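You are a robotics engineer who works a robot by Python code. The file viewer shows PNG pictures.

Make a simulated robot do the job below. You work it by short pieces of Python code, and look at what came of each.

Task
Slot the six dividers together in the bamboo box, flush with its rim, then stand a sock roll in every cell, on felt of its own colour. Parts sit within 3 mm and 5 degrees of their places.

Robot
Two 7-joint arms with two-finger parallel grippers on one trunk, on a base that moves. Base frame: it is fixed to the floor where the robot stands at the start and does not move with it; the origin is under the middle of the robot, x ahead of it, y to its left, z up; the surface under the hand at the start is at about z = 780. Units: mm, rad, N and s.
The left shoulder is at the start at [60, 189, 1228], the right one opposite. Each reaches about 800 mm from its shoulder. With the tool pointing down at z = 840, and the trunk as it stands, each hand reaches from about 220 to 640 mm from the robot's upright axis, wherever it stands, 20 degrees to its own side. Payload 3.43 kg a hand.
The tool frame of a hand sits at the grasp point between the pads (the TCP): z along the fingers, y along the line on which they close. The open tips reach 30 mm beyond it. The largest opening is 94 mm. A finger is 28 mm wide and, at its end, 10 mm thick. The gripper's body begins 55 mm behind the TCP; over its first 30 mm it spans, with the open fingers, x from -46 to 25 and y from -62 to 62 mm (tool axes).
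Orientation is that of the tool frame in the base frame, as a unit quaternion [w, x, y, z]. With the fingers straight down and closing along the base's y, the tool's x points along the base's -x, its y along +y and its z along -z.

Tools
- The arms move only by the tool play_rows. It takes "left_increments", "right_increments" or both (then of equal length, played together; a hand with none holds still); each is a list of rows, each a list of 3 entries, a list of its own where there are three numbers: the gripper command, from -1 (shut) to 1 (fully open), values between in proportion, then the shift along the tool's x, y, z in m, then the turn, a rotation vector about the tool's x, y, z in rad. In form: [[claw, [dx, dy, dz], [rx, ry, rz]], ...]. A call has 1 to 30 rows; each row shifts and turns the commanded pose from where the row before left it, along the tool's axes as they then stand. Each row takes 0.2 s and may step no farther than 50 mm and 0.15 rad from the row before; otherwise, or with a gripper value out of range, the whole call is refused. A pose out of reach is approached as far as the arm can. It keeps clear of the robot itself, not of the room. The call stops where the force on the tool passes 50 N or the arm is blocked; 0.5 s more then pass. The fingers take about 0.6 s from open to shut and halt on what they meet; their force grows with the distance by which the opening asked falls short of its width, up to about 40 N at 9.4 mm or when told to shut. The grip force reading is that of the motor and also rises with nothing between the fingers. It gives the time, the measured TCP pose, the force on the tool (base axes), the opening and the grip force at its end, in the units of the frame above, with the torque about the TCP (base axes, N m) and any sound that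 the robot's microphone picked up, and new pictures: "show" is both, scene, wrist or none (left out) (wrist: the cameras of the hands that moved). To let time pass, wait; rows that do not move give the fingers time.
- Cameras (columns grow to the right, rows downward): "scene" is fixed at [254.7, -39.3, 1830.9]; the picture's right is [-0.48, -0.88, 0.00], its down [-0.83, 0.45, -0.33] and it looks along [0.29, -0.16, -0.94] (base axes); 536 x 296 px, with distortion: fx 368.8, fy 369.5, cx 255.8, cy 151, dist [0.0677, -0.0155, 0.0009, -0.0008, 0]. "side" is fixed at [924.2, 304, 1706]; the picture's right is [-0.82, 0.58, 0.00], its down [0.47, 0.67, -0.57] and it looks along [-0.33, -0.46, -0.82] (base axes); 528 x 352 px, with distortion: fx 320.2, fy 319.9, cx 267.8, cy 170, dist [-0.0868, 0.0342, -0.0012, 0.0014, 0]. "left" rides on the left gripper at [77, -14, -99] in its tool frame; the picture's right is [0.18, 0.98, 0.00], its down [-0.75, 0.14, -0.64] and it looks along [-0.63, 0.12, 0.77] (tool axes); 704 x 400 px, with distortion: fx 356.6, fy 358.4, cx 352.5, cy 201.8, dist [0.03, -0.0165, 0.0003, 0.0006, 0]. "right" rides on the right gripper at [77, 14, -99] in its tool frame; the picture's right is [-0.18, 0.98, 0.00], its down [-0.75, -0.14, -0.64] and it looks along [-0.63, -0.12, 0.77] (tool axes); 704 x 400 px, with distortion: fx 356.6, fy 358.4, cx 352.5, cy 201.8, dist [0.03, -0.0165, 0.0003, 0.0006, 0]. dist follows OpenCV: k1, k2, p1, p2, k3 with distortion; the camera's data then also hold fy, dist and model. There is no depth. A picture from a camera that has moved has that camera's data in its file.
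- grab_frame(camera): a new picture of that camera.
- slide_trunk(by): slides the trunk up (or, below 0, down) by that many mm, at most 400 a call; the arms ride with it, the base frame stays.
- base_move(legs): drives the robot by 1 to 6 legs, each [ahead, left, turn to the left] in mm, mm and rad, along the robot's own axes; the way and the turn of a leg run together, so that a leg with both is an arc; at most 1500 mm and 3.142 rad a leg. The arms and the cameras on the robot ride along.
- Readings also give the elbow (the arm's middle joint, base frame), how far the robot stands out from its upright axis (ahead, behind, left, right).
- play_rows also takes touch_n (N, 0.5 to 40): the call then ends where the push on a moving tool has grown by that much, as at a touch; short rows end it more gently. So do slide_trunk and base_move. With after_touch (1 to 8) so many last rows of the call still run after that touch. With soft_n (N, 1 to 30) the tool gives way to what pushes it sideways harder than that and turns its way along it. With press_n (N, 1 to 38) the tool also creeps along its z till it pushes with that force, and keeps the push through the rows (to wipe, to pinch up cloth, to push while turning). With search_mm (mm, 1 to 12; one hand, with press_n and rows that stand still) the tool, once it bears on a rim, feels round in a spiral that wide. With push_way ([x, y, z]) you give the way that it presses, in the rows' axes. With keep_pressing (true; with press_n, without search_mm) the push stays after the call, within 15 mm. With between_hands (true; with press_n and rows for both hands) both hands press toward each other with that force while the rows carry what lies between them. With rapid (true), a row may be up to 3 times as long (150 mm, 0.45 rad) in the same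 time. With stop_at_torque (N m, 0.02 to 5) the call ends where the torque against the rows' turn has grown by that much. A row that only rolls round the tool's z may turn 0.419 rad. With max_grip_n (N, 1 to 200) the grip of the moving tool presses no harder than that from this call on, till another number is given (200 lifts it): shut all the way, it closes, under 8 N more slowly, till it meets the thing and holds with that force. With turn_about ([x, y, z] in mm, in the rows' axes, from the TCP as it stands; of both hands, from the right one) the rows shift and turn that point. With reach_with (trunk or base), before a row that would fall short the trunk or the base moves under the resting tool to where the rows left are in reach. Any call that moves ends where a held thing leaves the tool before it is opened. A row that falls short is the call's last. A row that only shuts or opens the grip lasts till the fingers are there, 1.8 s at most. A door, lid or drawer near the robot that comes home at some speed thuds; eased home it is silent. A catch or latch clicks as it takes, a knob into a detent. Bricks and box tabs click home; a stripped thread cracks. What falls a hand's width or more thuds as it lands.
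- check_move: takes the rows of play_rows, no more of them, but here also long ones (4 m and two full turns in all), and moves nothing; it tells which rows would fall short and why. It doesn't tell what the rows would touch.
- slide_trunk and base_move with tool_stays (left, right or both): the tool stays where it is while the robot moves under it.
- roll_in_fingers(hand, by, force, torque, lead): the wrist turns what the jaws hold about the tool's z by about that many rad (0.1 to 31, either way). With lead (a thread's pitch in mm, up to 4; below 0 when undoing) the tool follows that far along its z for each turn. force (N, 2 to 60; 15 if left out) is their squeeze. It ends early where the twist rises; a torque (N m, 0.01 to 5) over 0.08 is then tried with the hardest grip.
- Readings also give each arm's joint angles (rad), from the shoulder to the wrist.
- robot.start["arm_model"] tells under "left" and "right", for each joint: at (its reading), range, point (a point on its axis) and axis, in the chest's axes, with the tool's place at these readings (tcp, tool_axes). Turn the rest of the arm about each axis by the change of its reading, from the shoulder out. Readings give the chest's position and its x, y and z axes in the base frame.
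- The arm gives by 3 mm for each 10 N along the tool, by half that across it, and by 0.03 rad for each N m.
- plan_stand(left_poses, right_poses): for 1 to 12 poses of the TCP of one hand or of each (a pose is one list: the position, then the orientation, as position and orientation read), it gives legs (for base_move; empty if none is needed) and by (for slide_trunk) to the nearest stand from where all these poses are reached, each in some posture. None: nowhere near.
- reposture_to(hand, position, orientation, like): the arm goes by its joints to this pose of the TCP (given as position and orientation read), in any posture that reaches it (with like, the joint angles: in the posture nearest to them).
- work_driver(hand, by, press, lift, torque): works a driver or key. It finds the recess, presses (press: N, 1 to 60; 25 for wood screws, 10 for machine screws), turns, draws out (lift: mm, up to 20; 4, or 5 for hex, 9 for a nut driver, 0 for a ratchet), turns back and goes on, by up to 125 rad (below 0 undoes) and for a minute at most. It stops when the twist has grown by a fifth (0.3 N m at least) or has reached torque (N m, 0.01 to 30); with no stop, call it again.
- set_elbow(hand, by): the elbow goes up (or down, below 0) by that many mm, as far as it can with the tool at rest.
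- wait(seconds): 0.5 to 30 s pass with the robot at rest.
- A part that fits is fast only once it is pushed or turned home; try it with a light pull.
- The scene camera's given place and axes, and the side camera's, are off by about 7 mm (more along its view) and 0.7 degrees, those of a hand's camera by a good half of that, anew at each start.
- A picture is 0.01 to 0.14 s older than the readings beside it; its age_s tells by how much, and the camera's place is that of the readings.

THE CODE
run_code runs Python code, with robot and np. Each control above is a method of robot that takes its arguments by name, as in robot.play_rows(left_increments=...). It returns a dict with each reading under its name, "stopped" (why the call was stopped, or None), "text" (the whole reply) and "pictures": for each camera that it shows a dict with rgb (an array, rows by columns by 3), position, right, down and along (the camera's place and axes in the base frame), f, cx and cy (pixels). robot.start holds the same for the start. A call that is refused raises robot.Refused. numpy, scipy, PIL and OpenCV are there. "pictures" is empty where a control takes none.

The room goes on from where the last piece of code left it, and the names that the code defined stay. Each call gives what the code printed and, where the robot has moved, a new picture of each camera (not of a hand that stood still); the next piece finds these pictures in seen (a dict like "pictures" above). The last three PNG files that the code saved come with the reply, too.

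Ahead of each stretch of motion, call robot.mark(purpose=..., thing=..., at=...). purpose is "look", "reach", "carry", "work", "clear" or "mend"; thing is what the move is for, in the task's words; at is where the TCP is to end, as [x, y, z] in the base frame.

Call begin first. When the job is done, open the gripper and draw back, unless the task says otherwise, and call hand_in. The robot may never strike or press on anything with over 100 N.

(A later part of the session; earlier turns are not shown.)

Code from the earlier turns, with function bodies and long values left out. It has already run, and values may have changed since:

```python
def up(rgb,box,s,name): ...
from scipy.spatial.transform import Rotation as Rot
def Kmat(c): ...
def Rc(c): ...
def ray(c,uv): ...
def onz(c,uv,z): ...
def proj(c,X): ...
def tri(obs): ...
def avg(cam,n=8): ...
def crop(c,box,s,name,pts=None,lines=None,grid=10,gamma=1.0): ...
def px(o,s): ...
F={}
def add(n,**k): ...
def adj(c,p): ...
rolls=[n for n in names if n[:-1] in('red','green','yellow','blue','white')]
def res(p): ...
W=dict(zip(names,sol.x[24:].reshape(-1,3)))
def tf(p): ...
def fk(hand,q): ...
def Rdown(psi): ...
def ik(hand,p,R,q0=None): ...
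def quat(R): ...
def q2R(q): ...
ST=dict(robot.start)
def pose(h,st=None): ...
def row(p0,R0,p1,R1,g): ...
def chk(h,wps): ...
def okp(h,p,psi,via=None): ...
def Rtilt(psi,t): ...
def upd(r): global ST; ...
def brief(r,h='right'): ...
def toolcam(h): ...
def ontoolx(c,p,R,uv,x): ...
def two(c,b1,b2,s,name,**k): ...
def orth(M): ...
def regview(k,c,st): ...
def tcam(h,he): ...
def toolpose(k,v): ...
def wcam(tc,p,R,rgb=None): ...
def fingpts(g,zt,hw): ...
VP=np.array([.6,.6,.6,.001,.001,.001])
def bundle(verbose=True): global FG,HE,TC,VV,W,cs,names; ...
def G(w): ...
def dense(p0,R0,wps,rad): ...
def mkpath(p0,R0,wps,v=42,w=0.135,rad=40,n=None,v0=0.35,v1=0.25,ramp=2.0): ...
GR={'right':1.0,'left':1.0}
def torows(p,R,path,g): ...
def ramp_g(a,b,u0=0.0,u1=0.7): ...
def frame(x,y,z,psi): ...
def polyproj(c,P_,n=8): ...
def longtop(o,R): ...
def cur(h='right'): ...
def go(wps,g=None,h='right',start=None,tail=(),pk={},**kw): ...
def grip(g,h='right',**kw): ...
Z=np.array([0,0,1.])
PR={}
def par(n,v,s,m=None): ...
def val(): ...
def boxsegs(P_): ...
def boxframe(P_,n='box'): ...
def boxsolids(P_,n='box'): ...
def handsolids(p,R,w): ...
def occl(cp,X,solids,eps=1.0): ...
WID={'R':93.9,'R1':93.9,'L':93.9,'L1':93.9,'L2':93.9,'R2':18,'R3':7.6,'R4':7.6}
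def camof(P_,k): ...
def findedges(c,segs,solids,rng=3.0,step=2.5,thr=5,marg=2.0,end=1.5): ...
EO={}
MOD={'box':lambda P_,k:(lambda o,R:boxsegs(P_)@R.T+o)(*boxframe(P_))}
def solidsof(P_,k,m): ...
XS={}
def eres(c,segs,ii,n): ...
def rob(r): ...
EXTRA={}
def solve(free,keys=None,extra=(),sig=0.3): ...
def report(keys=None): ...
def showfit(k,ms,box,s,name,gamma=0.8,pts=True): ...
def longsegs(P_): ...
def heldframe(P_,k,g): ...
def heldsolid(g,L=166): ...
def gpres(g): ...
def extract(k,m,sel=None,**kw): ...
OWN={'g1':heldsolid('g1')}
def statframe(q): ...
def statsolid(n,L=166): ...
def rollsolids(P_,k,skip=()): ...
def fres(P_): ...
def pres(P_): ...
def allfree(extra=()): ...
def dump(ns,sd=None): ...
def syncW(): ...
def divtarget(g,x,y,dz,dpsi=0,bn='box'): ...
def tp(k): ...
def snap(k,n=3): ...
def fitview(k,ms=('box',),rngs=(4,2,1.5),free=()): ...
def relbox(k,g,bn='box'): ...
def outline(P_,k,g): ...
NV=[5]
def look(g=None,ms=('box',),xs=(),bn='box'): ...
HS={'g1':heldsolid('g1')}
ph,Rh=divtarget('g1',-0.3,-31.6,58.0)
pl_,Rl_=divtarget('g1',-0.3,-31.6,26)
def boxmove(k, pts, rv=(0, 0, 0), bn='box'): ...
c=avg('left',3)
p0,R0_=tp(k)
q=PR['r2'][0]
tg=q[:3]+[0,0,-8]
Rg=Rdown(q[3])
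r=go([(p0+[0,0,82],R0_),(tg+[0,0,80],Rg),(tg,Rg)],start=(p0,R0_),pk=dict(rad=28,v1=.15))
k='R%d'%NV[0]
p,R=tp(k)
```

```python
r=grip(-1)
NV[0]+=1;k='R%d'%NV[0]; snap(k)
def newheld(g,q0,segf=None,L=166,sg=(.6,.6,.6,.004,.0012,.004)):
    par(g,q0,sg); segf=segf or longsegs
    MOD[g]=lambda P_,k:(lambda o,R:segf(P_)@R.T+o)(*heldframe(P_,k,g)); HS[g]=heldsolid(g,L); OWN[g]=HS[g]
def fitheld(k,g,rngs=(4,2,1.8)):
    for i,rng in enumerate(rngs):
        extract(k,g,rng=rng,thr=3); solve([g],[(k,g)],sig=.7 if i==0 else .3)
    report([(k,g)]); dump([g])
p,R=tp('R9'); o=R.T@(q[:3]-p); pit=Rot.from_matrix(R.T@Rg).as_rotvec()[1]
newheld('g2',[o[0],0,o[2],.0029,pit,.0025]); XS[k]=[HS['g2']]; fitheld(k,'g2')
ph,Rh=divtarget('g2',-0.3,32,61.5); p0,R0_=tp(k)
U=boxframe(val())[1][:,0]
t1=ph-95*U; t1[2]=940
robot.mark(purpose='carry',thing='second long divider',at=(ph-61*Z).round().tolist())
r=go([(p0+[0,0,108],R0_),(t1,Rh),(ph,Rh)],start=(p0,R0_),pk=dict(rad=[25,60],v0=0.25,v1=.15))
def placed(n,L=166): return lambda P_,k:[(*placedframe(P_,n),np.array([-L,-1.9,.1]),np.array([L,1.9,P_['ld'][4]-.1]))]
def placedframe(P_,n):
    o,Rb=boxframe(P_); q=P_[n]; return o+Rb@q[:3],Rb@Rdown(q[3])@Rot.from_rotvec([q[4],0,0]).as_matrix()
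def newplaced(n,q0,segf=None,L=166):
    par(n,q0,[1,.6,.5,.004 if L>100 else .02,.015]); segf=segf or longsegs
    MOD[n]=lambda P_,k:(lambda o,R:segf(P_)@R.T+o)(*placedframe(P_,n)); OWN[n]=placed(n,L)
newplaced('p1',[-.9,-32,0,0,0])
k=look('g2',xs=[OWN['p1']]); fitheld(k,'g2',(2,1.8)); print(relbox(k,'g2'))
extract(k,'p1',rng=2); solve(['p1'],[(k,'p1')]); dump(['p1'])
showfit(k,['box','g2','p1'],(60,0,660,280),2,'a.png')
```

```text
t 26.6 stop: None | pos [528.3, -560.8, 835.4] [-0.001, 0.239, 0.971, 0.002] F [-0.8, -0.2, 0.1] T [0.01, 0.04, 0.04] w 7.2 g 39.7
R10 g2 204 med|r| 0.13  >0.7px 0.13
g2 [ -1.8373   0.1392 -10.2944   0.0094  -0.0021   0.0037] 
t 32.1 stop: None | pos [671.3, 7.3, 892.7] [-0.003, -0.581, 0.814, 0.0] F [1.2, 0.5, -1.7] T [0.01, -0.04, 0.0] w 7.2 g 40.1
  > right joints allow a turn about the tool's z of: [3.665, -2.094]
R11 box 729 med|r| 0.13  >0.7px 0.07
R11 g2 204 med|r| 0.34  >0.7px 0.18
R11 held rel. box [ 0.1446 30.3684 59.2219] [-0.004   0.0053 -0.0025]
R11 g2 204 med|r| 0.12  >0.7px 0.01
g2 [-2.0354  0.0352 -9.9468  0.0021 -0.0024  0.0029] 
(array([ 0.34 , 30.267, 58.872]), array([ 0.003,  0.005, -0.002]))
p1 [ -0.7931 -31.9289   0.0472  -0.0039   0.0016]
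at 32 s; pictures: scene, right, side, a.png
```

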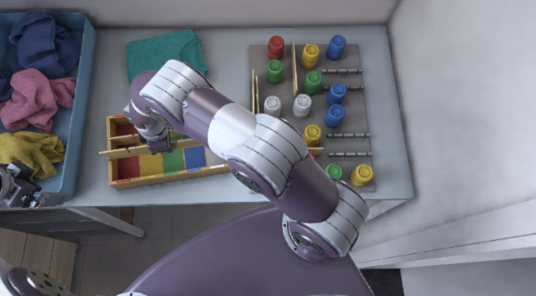

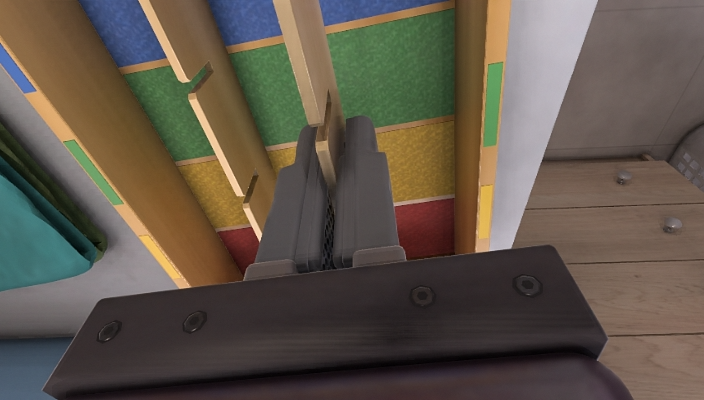

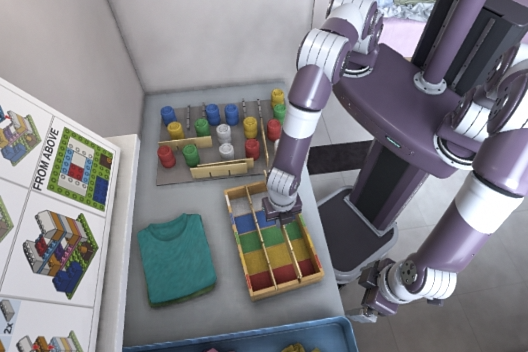

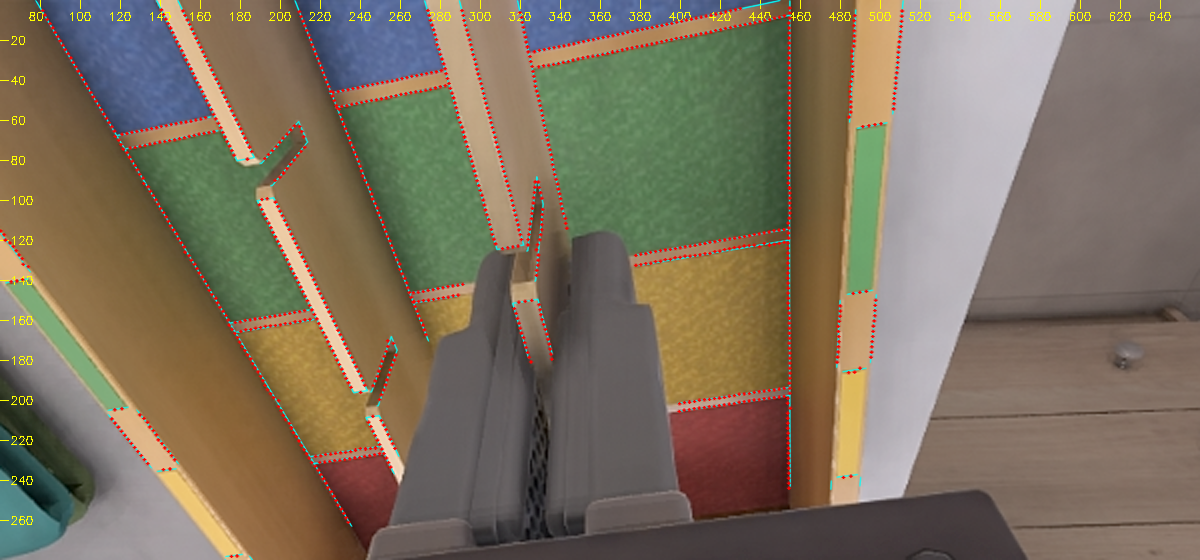

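```python
r=go(boxmove(k,[(-0.3,0.9,-1.5),(-0.3,1.1,-61)],(-0.0015,-0.003,0.001)),start=tp(k),pk=dict(v=5,rad=0.5,v0=.25,v1=.5,ramp=.8),touch_n=5)
k=look('g2',xs=[OWN['p1']]); print(r['right_joint angles'],r['chest position'])
c=avg('left',3); crop(c,(250,100,410,260),6,'a.png',gamma=.8)
```

```text
t 35.5 stop: stopped in row 13 (right hand): the force on the tool changed by as much as was asked; the commanded pose now lies on the row's line, as far along as the tool got | pos [669.2, 9.0, 833.9] [-0.003, -0.581, 0.814, 0.0] F [-0.1, -0.8, 0.1] T [0.01, -0.05, 0.0] w 7.2 g 40.6
  > right joints allow a turn about the tool's z of: [3.665, -2.094]
  > stopped in row 13 (right hand): the force on the tool changed by as much as was asked; the commanded pose now lies on the row's line, as far along as the tool got
R12 box 601 med|r| 0.17  >0.7px 0.02
R12 g2 202 med|r| 0.12  >0.7px 0.00
R12 held rel. box [ 0.6504 32.2104  0.509 ] [ 0.0032  0.0039 -0.0021]
[-0.469, 1.059, 0.492, 1.194, 0.0, 0.401, -0.77] [224.8, 0.3, 1229.5]
at 36 s; pictures: scene, right, side, a.png
```

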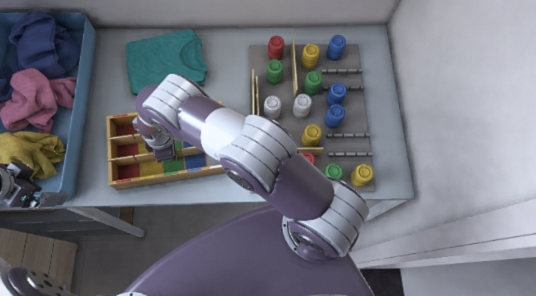

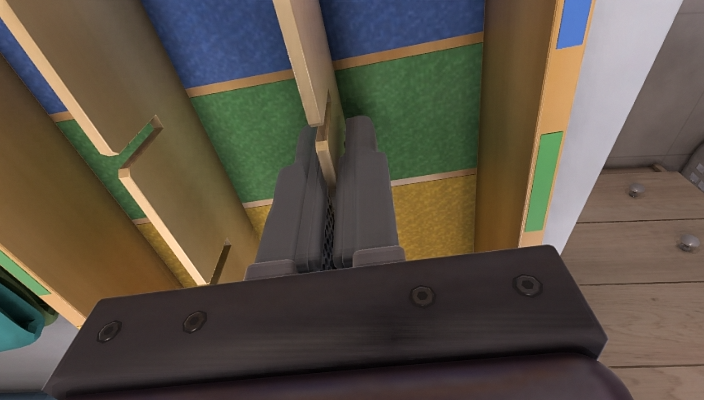

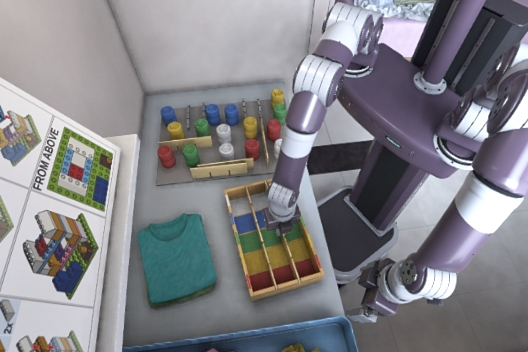

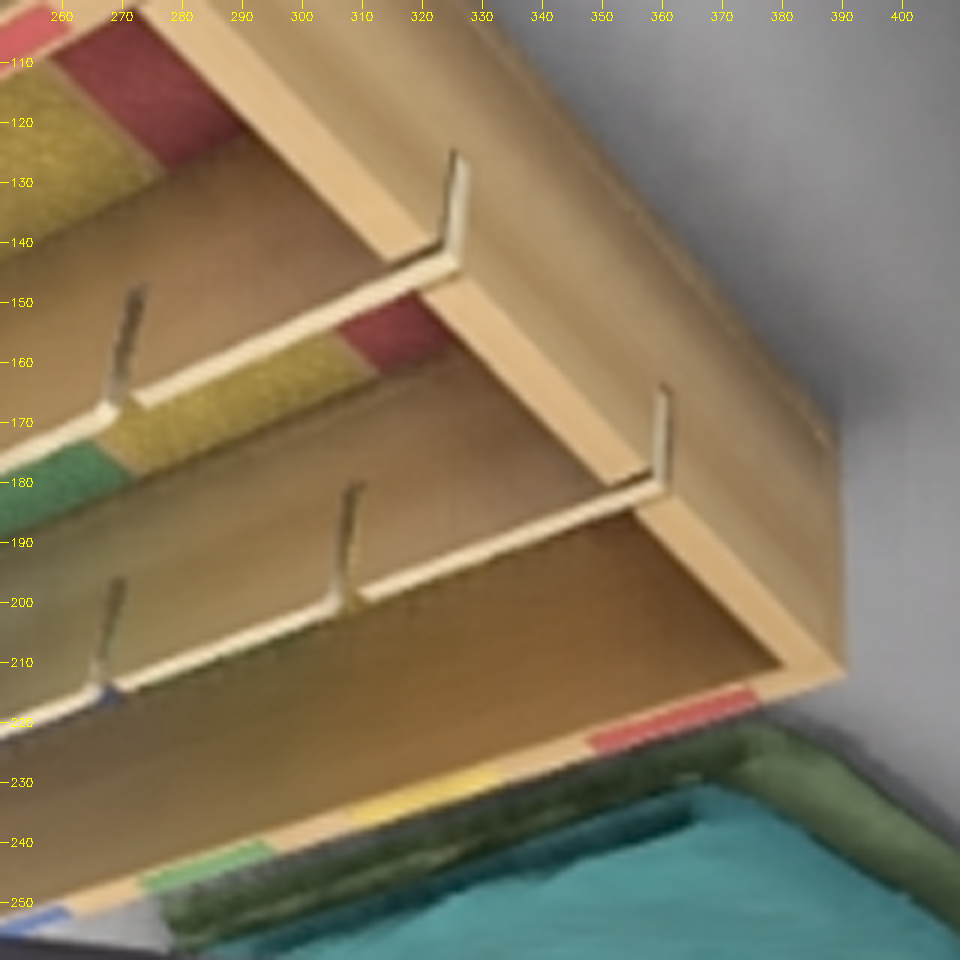

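```python
k12=k
par('sd',[93,1.95,2.5,2,28.4,56],[1,.05,.2,.2,.5,.3])
def shortsegs(P_):
    L,t,s,ch,sd_,H=P_['sd']; S_=[]
    for y in(-t,t):
        S_+=[((-L,y,0),(-32,y,0)),((-32,y,0),(32,y,0)),((32,y,0),(L,y,0))]
        xs=[-L,-32-s-ch,-32+s+ch,32-s-ch,32+s+ch,L]
        for a,b in zip(xs[::2],xs[1::2]): S_.append(((a,y,H),(b,y,H)))
        for e in(-1,1):
            S_.append(((e*L,y,0),(e*L,y,H)))
            for f in(-1,1): S_.append(((e*32+f*s,y,H-sd_),(e*32+f*s,y,H-ch)))
            S_.append(((e*32-s,y,H-sd_),(e*32+s,y,H-sd_)))
    for e in(-1,1): S_.append(((e*L,-t,0),(e*L,t,0)))
    return np.array(S_,float)
for n,a,b in (('sA','sA_near','sA_far'),('sB','sB_near','sB_far'),('sC','sC_near','sC_far'),('sD','sD_r','sD_l')):
    pa,pb=W[a],W[b]; d=pb-pa
    par(n,np.r_[((pa+pb)/2)[:2],841.5,np.arctan2(d[1],d[0]),0],[3,3,1.5,.03,.002])
    MOD[n]=(lambda n:lambda P_,k:(lambda o,R:shortsegs(P_)@R.T+o)(*statframe(P_[n])))(n); OWN[n]=statsolid(n,92.5)
    print(n,PR[n][0],np.linalg.norm(d))
SH=['sA','sB','sC','sD']
def rollsolids(P_,k,skip=()):
    return [(W[n],Rot.from_euler('z',a).as_matrix(),np.array([-23.5,-11,-78]),np.array([23.5,11,0])) for n in rolls if n not in skip for a in np.arange(4)*np.pi/4]
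for kk in ('R','R1','R2'): XS[kk]=[statsolid('r1'),statsolid('r2'),rollsolids]+[OWN[n] for n in SH]
for kk in 'SD': XS[kk]=[rollsolids]+[OWN[n] for n in SH]
keys=[]
for it,rng in enumerate((3,1.6)):
    keys=[]
    for kk in ('R','R1','R2','D'):
        for n in SH:
            if extract(kk,n,rng=rng if kk[0]=='R' else 1.2,thr=4,marg=2 if kk[0]=='R' else 1)>3: keys.append((kk,n))
            else: EO.pop((kk,n),None)
    EXTRA['sz']=lambda P_:np.array([P_[n][2]-P_['sA'][2] for n in SH[1:]])/.1
    def sends(P_):
        r=[]
        for n,a,b in (('sA','sA_near','sA_far'),('sB','sB_near','sB_far'),('sC','sC_near','sC_far'),('sD','sD_r','sD_l')):
            o,R=statframe(P_[n])
            for nm,e in((a,1),(b,-1)):
                for kk,uv in F[nm].items(): r.append(rob((proj(camof(P_,kk),o+R[:,0]*e*P_['sd'][0])-uv)/(.5 if kk in'SD' else .8)))
        return np.concatenate(r)
    EXTRA['sends']=sends
    sd=solve(SH+['sd'],keys,['sz','sends'],sig=.6 if it==0 else .35)
dump(SH+['sd'],sd); report(keys)
oA,RA=statframe(PR['sA'][0]); oB,RB=statframe(PR['sB'][0])
for x in(-93,0,93): print('sB point',x,'in sA frame',(oB+RB[:,0]*x-oA)@RA)
for n in('white1','red2','green1','white3'): print(n,'in sB frame',(W[n]-oB)@RB)
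showfit('R1',SH,(380,0,704,280),4,'a.png');showfit('R',SH,(480,80,704,320),5,'b.png');showfit('D',SH,(150,110,290,190),8,'c.png',pts=False)
```

```text
sA [ 708.879 -281.107  841.5     -0.492    0.   ] 185.4140959957728
sB [ 681.857 -281.621  841.5     -0.459    0.   ] 185.73586934823678
sC [ 748.906 -448.765  841.5     -0.475    0.   ] 183.03716102903738
sD [ 514.646 -297.292  841.5      1.083    0.   ] 184.98706217422176
sA [ 709.2191 -281.2337  843.4649   -0.4822   -0.0002] [0.3207 0.2037 0.1251 0.0021 0.0019]
sB [ 681.4482 -282.0328  843.4645   -0.4564    0.0005] [0.1832 0.147  0.1401 0.0022 0.0019]
sC [ 750.4479 -448.8151  843.4442   -0.4676    0.0001] [0.1897 0.0797 0.1371 0.0009 0.0016]
sD [ 514.702  -296.8827  843.4521    1.0864    0.0014] [0.1649 0.2156 0.1555 0.0007 0.0015]
sd [93.0835  1.9128  2.3288  2.     28.3248 55.6733] [0.1366 0.0248 0.1275 0.2    0.3081 0.1558]
R sD 223 med|r| 0.10  >0.7px 0.03
R1 sA 128 med|r| 0.04  >0.7px 0.00
R1 sB 147 med|r| 0.06  >0.7px 0.04
R1 sC 133 med|r| 0.08  >0.7px 0.08
R2 sC 106 med|r| 0.10  >0.7px 0.01
D sA 61 med|r| 0.14  >0.7px 0.30
D sB 42 med|r| 0.33  >0.7px 0.10
D sC 45 med|r| 0.36  >0.7px 0.22
D sD 41 med|r| 0.37  >0.7px 0.22
sB point -93 in sA frame [-68.735 -11.185  -0.001]
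sB point 0 in sA frame [ 24.234 -13.586  -0.002]
sB point 93 in sA frame [117.203 -15.986  -0.002]
white1 in sB frame [  7.771 -42.263 -18.685]
red2 in sB frame [ 96.143 -48.088 -18.765]
green1 in sB frame [-113.241  -56.214  -18.999]
white3 in sB frame [194.016 -31.539 -18.65 ]
at 36 s; pictures: a.png, b.png, c.png
```

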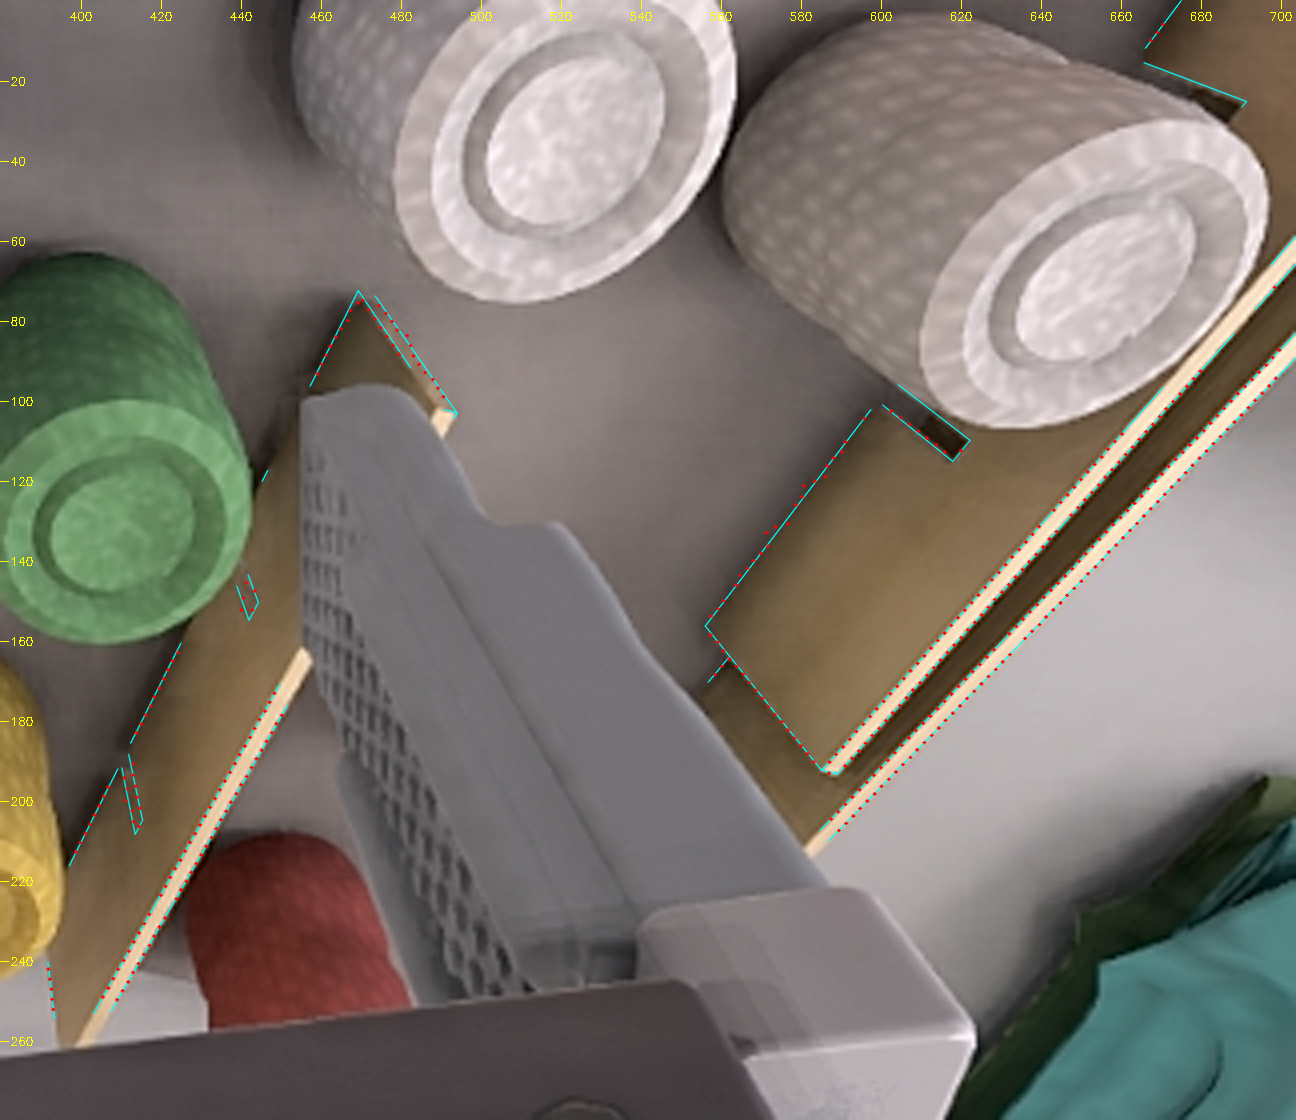

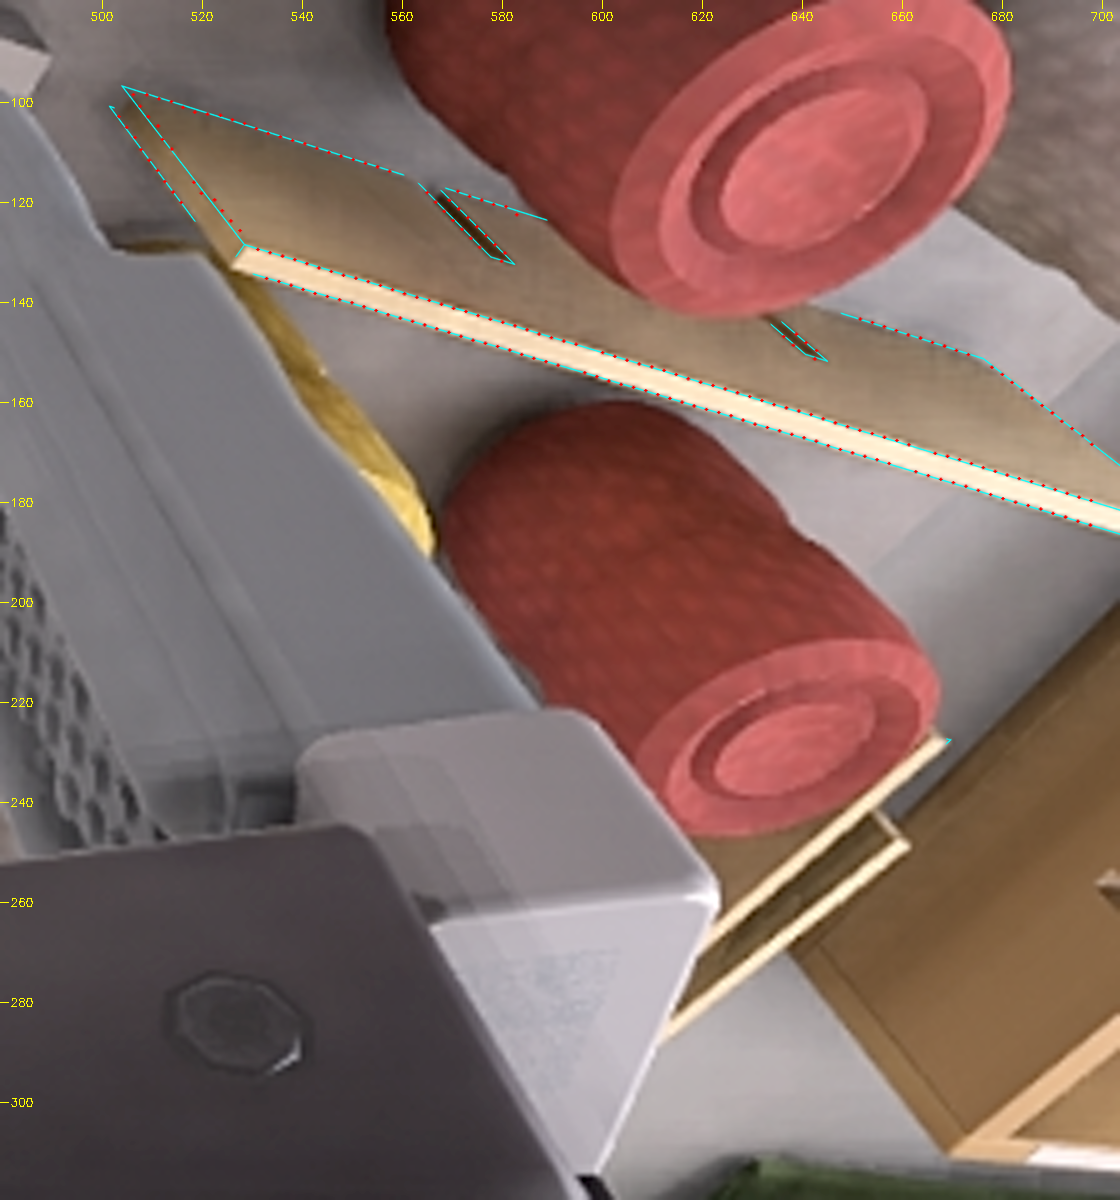

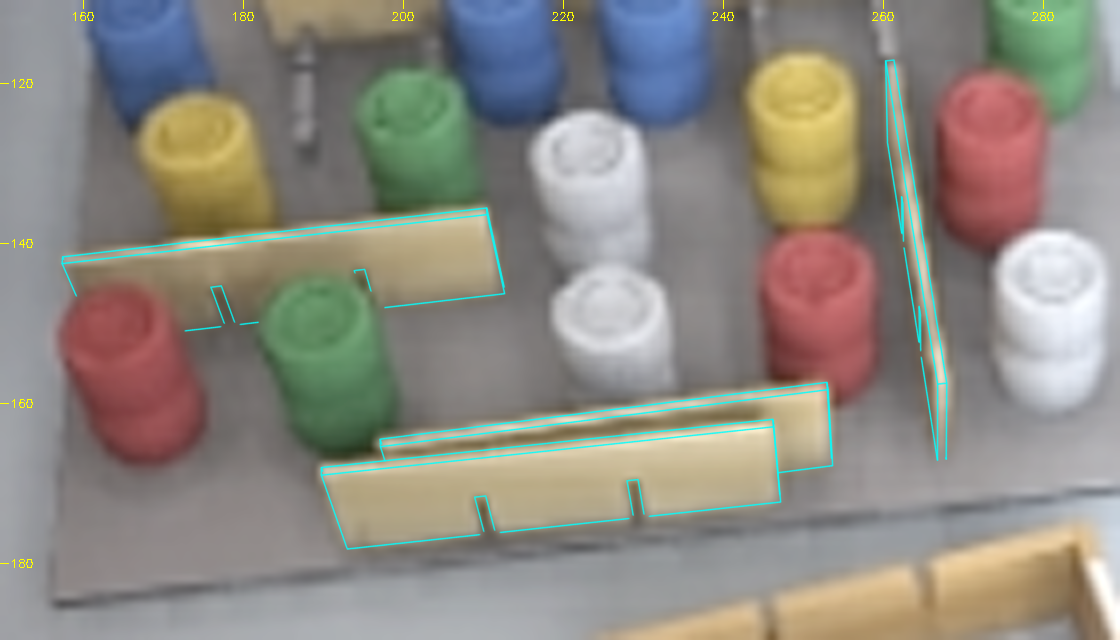

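```python
k=k12; p0,R0_=tp(k)
w=boxmove(k,[(-0.6,0,-0.3)])[0]
robot.mark(purpose='clear',thing='second long divider',at=(p0+[0,0,85]).round().tolist())
r=upd(robot.play_rows(right_increments=[row(p0,R0_,w[0],w[1],-1),[G(18),[0,0,0],[0,0,0]]])); GR['right']=G(18); brief(r)
newplaced('p2',[0,32,0,0,0])
k=look(xs=[OWN['p1'],OWN['p2']])
for n in('p1','p2'): extract(k,n,rng=3,thr=3); solve([n],[(k,n)],sig=.6); extract(k,n,rng=2,thr=3); solve([n],[(k,n)])
dump(['p1','p2'])
p0,R0_=tp(k)
q=PR['sD'][0]; tg=q[:3]+[0,0,-7]; Rg=Rdown(q[3])
robot.mark(purpose='reach',thing='short divider',at=tg.round().tolist())
r=go([(p0+[0,0,88],R0_),(tg+[0,0,90],Rg),(tg,Rg)],start=(p0,R0_),pk=dict(rad=25,v1=.15,ramp=2.5))
NV[0]+=1;k='R%d'%NV[0]; snap(k); XS[k]=[OWN['sD'],rollsolids]
showfit(k,['sD'],(120,0,560,280),3,'a.png')
```

```text
t 36.2 stop: None | pos [667.9, 6.9, 833.4] [-0.005, -0.581, 0.814, 0.001] F [0.3, -0.1, -0.2] T [0.02, -0.01, -0.02] w 18.6 g 0.2
R13 box 560 med|r| 0.17  >0.7px 0.02
p1 [ -0.9775 -31.4699   0.1666  -0.0049   0.0043] 
p2 [ 0.5466 32.422  -0.2365 -0.0024  0.0003] 
t 39.9 stop: None | pos [513.5, -296.5, 836.8] [0.002, -0.519, 0.855, 0.002] F [0.9, -0.4, 0.3] T [0.03, 0.04, -0.02] w 18.6 g 0.0
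  > right joints allow a turn about the tool's z of: [4.538, -4.189]
at 40 s; pictures: scene, right, side, a.png
```

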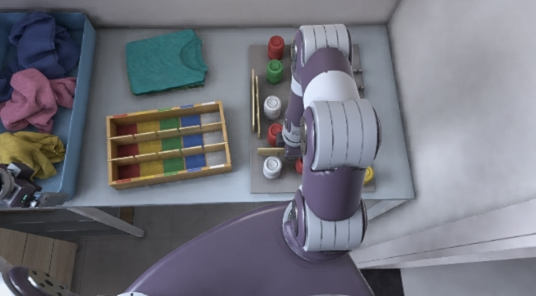

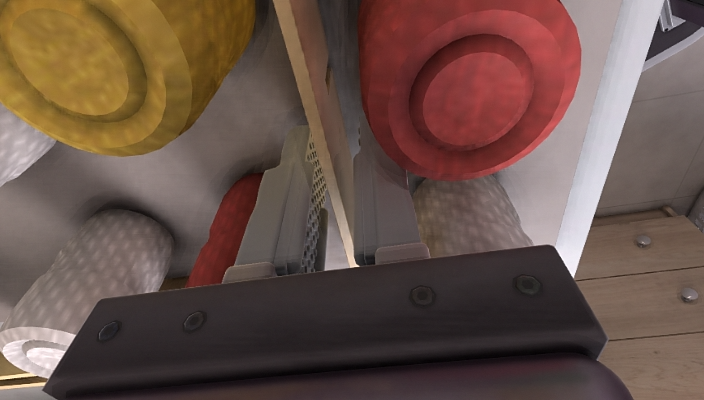

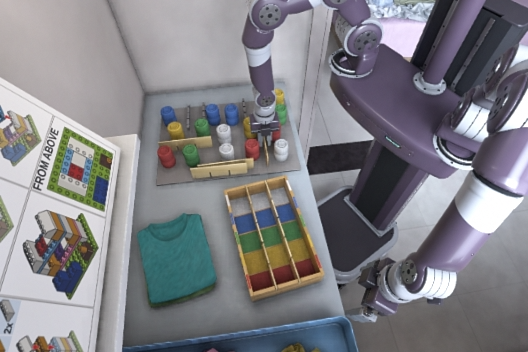

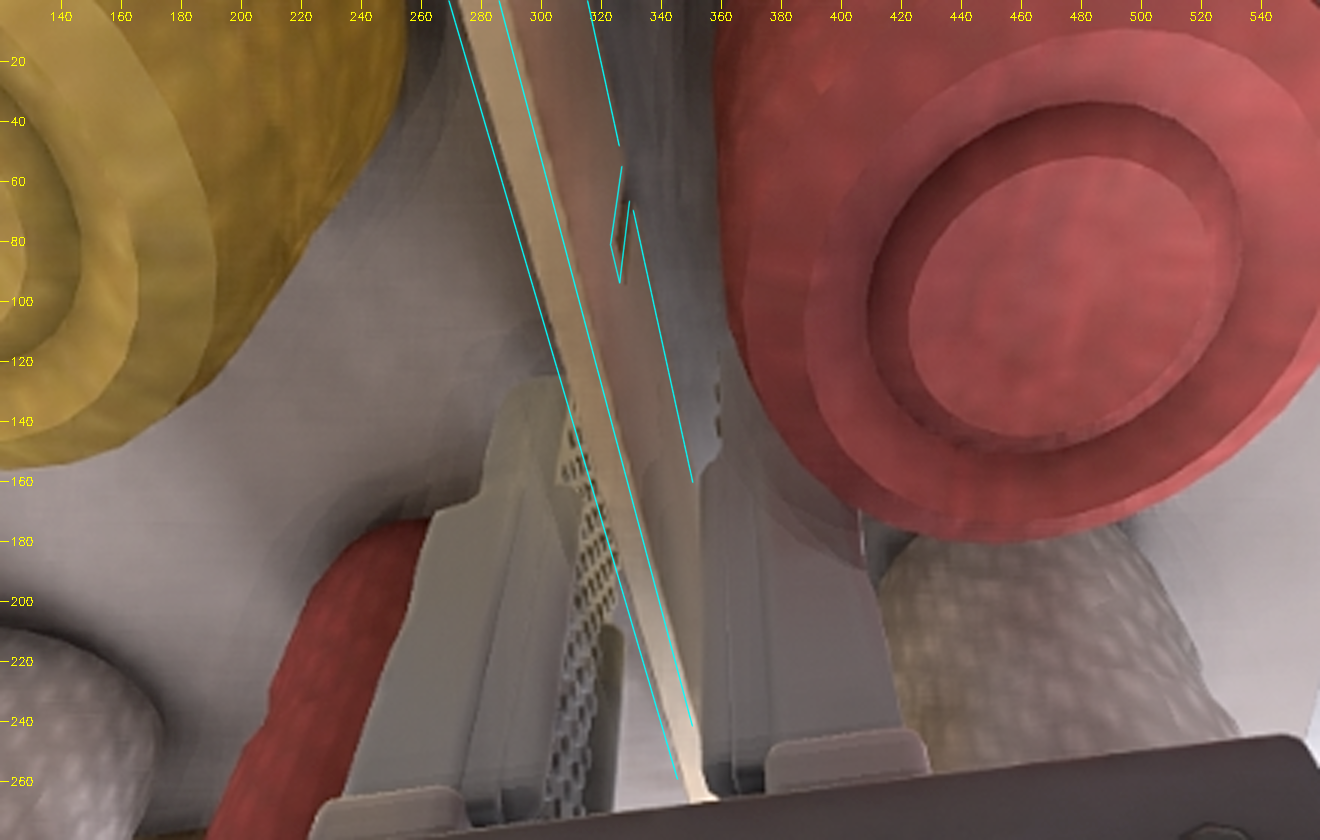

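```python
def relbox(k,g,bn='box'):
    P_=val(); o,R=heldframe(P_,k,g); ob,Rb=boxframe(P_,bn); M=Rb.T@R@np.diag([-1.,1,-1])
    a=np.round(np.arctan2(M[1,0],M[0,0])/(np.pi/2))*np.pi/2
    return (o-ob)@Rb,Rot.from_matrix(M@Rot.from_euler('z',-a).as_matrix()).as_rotvec()
def grabshort(k,n,g):
    fitview(k,[n],rngs=(5,3,2)); p,R=tp(k); o,Rd=statframe(PR[n][0]); off=R.T@(o-p); rv=Rot.from_matrix(R.T@Rd).as_rotvec(); print('in hand',off,rv)
    grip(-1)
    NV[0]+=1;k2='R%d'%NV[0]; snap(k2)
    newheld(g,[off[0],0,off[2],.0025,rv[1],.0027],shortsegs,92.5,sg=(1,.6,.6,.004,.0015,.004)); XS[k2]=[HS[g]]; fitheld(k2,g)
    return k2
PL=['p1','p2']
def lookbox(g=None):
    k=look(g,xs=[OWN[n] for n in PL])
    if g:
        fitheld(k,g,(2.5,1.8))
        with np.printoptions(precision=4): print('=>',*relbox(k,g))
    for n in PL:
        if extract(k,n,rng=2.5,thr=3)>15:
            PR[n][1][:]=PR[n][0]; solve([n],[(k,n)],sig=.5); extract(k,n,rng=1.8,thr=3); solve([n],[(k,n)])
    dump(PL); return k
k=grabshort(k,'sD','g3')
ph,Rh=divtarget('g3',95.8,0,62,-np.pi/2); p0,R0_=tp(k)
t1=ph-70*U; t1[2]=935
robot.mark(purpose='carry',thing='short divider',at=(ph-62*Z).round().tolist())
r=go([(p0+[0,0,108],R0_),(t1,Rh),(ph,Rh)],start=(p0,R0_),pk=dict(rad=[25,60],v0=0.25,v1=.15))
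k=lookbox('g3')
showfit(k,['box','g3']+PL,(0,0,704,280),2,'a.png')
c=avg('left',3); crop(c,(220,90,410,270),6,'b.png',gamma=.8)
```

```text
R14 sD 264 med|r| 0.23  >0.7px 0.16
in hand [-0.249 -0.909 -6.089] [0.003 0.005 0.006]
t 40.4 stop: None | pos [513.5, -297.5, 836.5] [0.002, -0.519, 0.855, 0.002] F [-0.2, -0.4, -1.0] T [0.01, 0.01, 0.01] w 7.3 g 39.5
R15 g3 193 med|r| 0.13  >0.7px 0.03
g3 [-0.9322 -0.3093 -5.8939  0.0062  0.0048  0.0054] 
t 44.7 stop: None | pos [736.0, 89.0, 896.4] [0.003, 0.163, 0.987, 0.0] F [0.2, -0.1, -1.8] T [0.02, -0.01, -0.02] w 7.3 g 40.3
  > right joints allow a turn about the tool's z of: [2.094, -3.84]
R16 box 657 med|r| 0.13  >0.7px 0.02
R16 g3 192 med|r| 0.47  >0.7px 0.35
R16 held rel. box [95.3464 -5.7656 59.8866] [ 0.0018  0.0026 -0.0018]
R16 g3 193 med|r| 0.12  >0.7px 0.04
g3 [-0.6856  0.0157 -6.5409  0.0018  0.005   0.0032] 
=> [95.6682 -5.516  60.534 ] [ 0.002  -0.0017  0.0004]
p1 [ -1.0985 -32.0139  -0.0288  -0.0023   0.002 ] 
p2 [ 0.2794 32.2987  0.0243 -0.0003  0.0028]
at 45 s; pictures: scene, right, side, a.png, b.png
```

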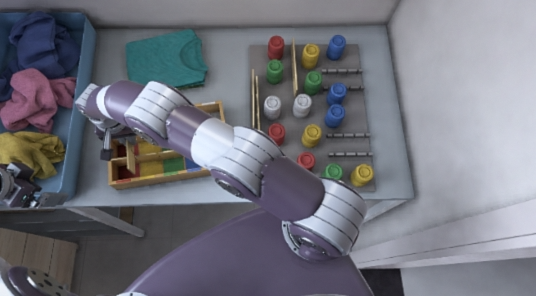

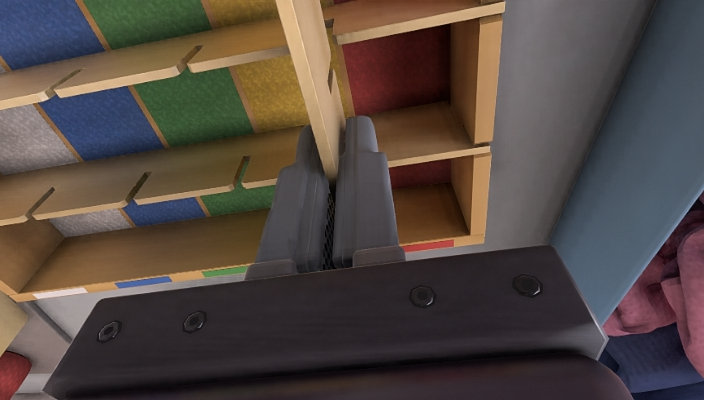

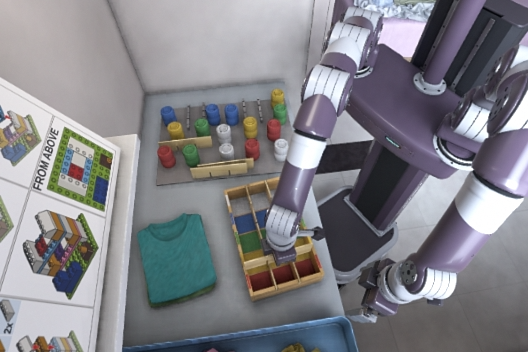

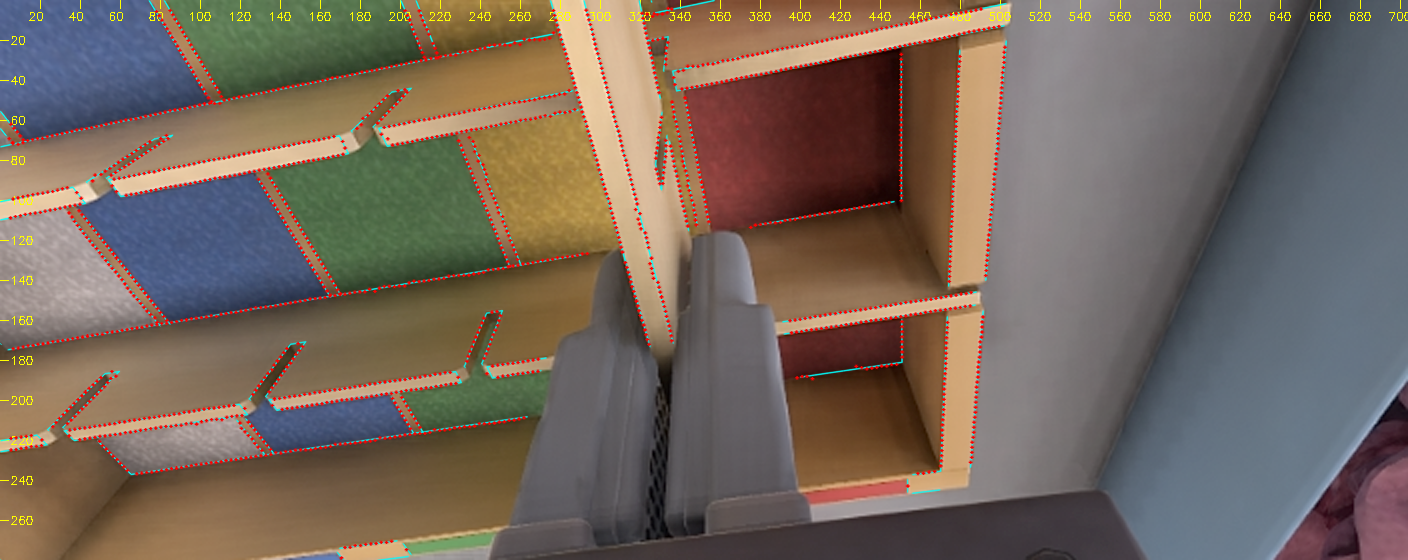

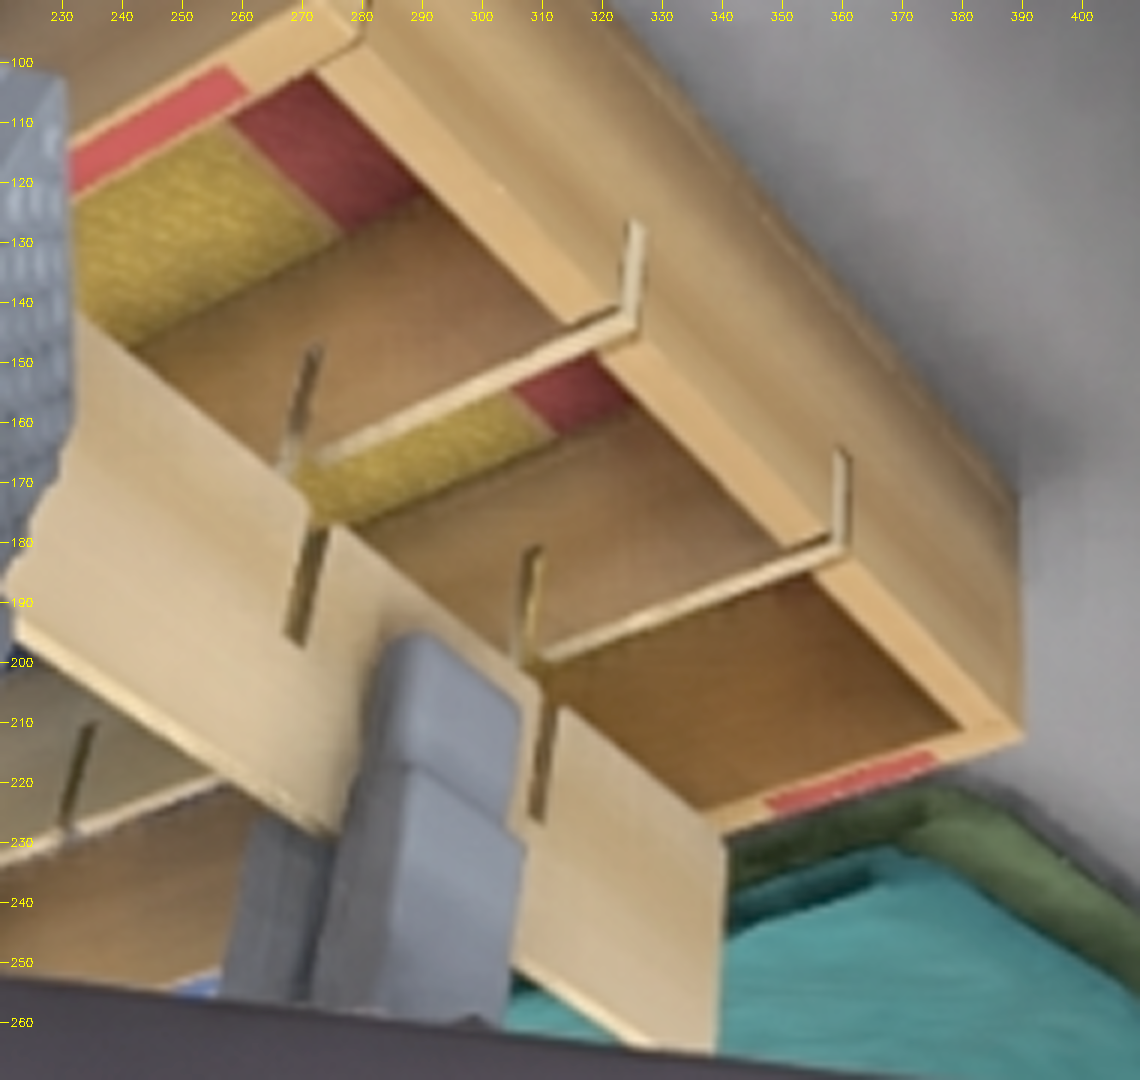

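```python
HIST=[]
def step(k,g,pts,rv=(0,0,0),pk=None,**kw):
    a=relbox(k,g); j0=np.array(ST['right_joint angles'])
    r=go(boxmove(k,pts,rv),start=tp(k),pk=pk or dict(n=2),**kw)
    k2=lookbox(g); b=relbox(k2,g)
    with np.printoptions(precision=4): print('asked',np.array(pts[-1]),rv,'got',b[0]-a[0],b[1]-a[1],'joints',np.array(ST['right_joint angles'])-j0)
    HIST.append((pts[-1],rv,b[0]-a[0],b[1]-a[1])); return k2
k=step(k,'g3',[(0,3.5,-1.5)])
```

```text
t 45.5 stop: None | pos [730.9, 90.7, 894.2] [0.003, 0.163, 0.987, 0.001] F [-1.0, 1.3, 0.4] T [0.01, 0.01, -0.03] w 7.3 g 39.8
  > right joints allow a turn about the tool's z of: [2.094, -3.84]
R17 box 646 med|r| 0.13  >0.7px 0.02
R17 g3 193 med|r| 0.12  >0.7px 0.05
R17 held rel. box [95.9553 -1.6653 58.8232] [ 0.0014 -0.0034  0.001 ]
R17 g3 193 med|r| 0.11  >0.7px 0.03
g3 [-0.6595  0.0294 -6.561   0.0019  0.005   0.0032] 
=> [95.9688 -1.6391 58.8432] [ 0.0014 -0.0033  0.001 ]
p1 [ -1.1595 -31.9662  -0.0102  -0.0026   0.0019] 
p2 [ 0.3784 32.3797  0.0981 -0.0007  0.0026] 
asked [ 0.   3.5 -1.5] (0, 0, 0) got [ 0.3006  3.8769 -1.6908] [-0.0007 -0.0016  0.0006] joints [-0.007 -0.007  0.007  0.01   0.    -0.012  0.004]
at 45 s; pictures: scene, right, side
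```

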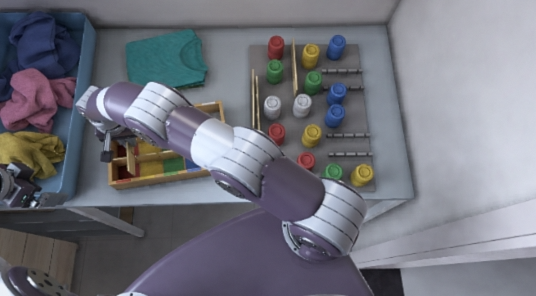

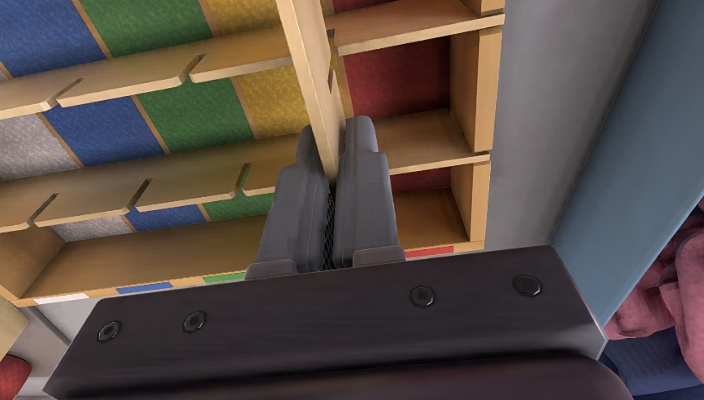

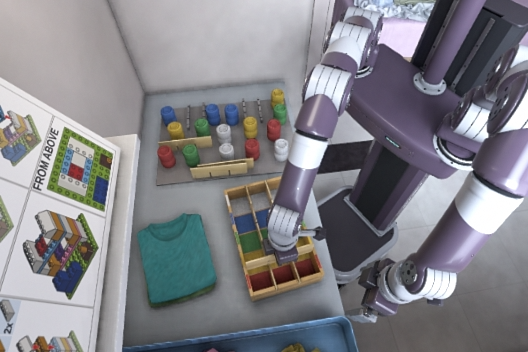

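```python
NL=[3]
def leftcheck(k,g,name='a.png'):
    NL[0]+=1; kl='L%d'%NL[0]; snap(kl,4)
    hand=lambda P_,kk:handsolids(*toolpose(k,P_['v'+k]),WID[k])
    XS[kl]=[hand,lambda P_,kk:HS[g](P_,k)]+[OWN[n] for n in PL]
    PR['v'+kl][2]=VP*2
    fitview(kl,rngs=(3,1.5))
    par('dl',[0,0,0],[3,.3,3])
    MOD['dl']=lambda P_,kk:(lambda o,R:(shortsegs(P_)+P_['dl'])@R.T+o)(*heldframe(P_,k,g)); OWN['dl']=lambda P_,kk:HS[g](P_,k)
    for rng in(2,1.5): extract(kl,'dl',rng=rng,thr=3); sd=solve(['dl'],[(kl,'dl')])
    print('left camera: shift in the plate axes',PR['dl'][0],sd); report([(kl,'dl')])
    showfit(kl,['box','dl'],(130,90,410,290),4,name); EO.pop((kl,'dl'))
leftcheck(k,'g3')
```

```text
L4 box 152 med|r| 0.16  >0.7px 0.03
left camera: shift in the plate axes [-0.488  0.025  0.096] {'dl': array([0.275, 0.251, 0.236])}
L4 dl 114 med|r| 0.07  >0.7px 0.00
at 45 s; pictures: a.png
```

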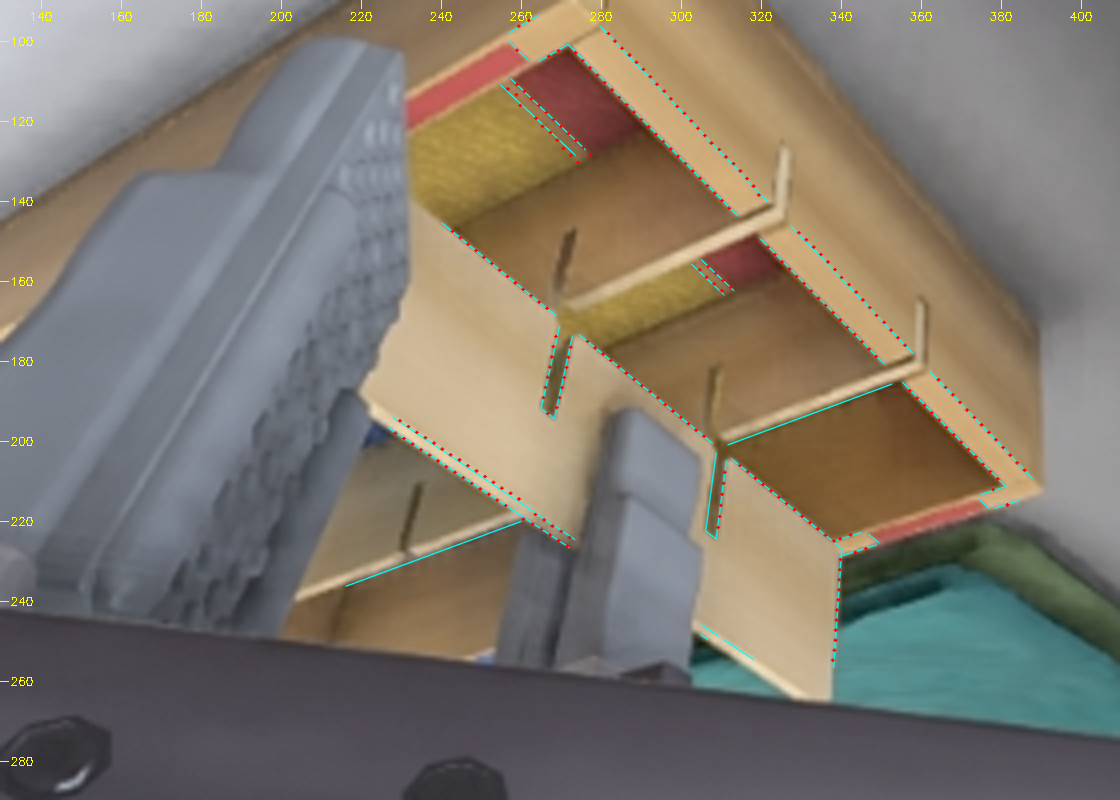

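```python
DESC=dict(v=5,rad=0.5,v0=.25,v1=.5,ramp=.8)
k=step(k,'g3',[(-0.2,1.8,-1.0),(-0.2,1.8,-61)],pk=DESC,touch_n=6)
c=avg('left',3); crop(c,(220,90,410,270),5,'a.png',gamma=.8)
```

```text
t 48.6 stop: None | pos [729.1, 90.2, 836.1] [0.004, 0.163, 0.987, 0.003] F [0.7, 0.4, 5.2] T [0.02, -0.02, 0.0] w 7.3 g 39.8
  > right joints allow a turn about the tool's z of: [2.094, -3.84]
R18 box 416 med|r| 0.20  >0.7px 0.04
R18 g3 166 med|r| 0.13  >0.7px 0.00
R18 held rel. box [95.9762  2.2233  0.1956] [-0.0009 -0.0074  0.0018]
R18 g3 166 med|r| 0.12  >0.7px 0.00
g3 [-0.5839 -0.0027 -6.5896  0.0018  0.005   0.0034] 
=> [95.9434  2.299   0.2235] [-0.0008 -0.0075  0.0017]
p1 [ -0.5165 -30.8497   0.5457  -0.0072  -0.0093] 
p2 [ 0.1654 32.4978 -0.0556  0.0011  0.0028] 
asked [ -0.2   1.8 -61. ] (0, 0, 0) got [ -0.0255   3.9381 -58.6197] [-0.0022 -0.0042  0.0007] joints [-0.002  0.171 -0.007 -0.136  0.001 -0.031  0.001]
at 49 s; pictures: scene, right, side, a.png
```

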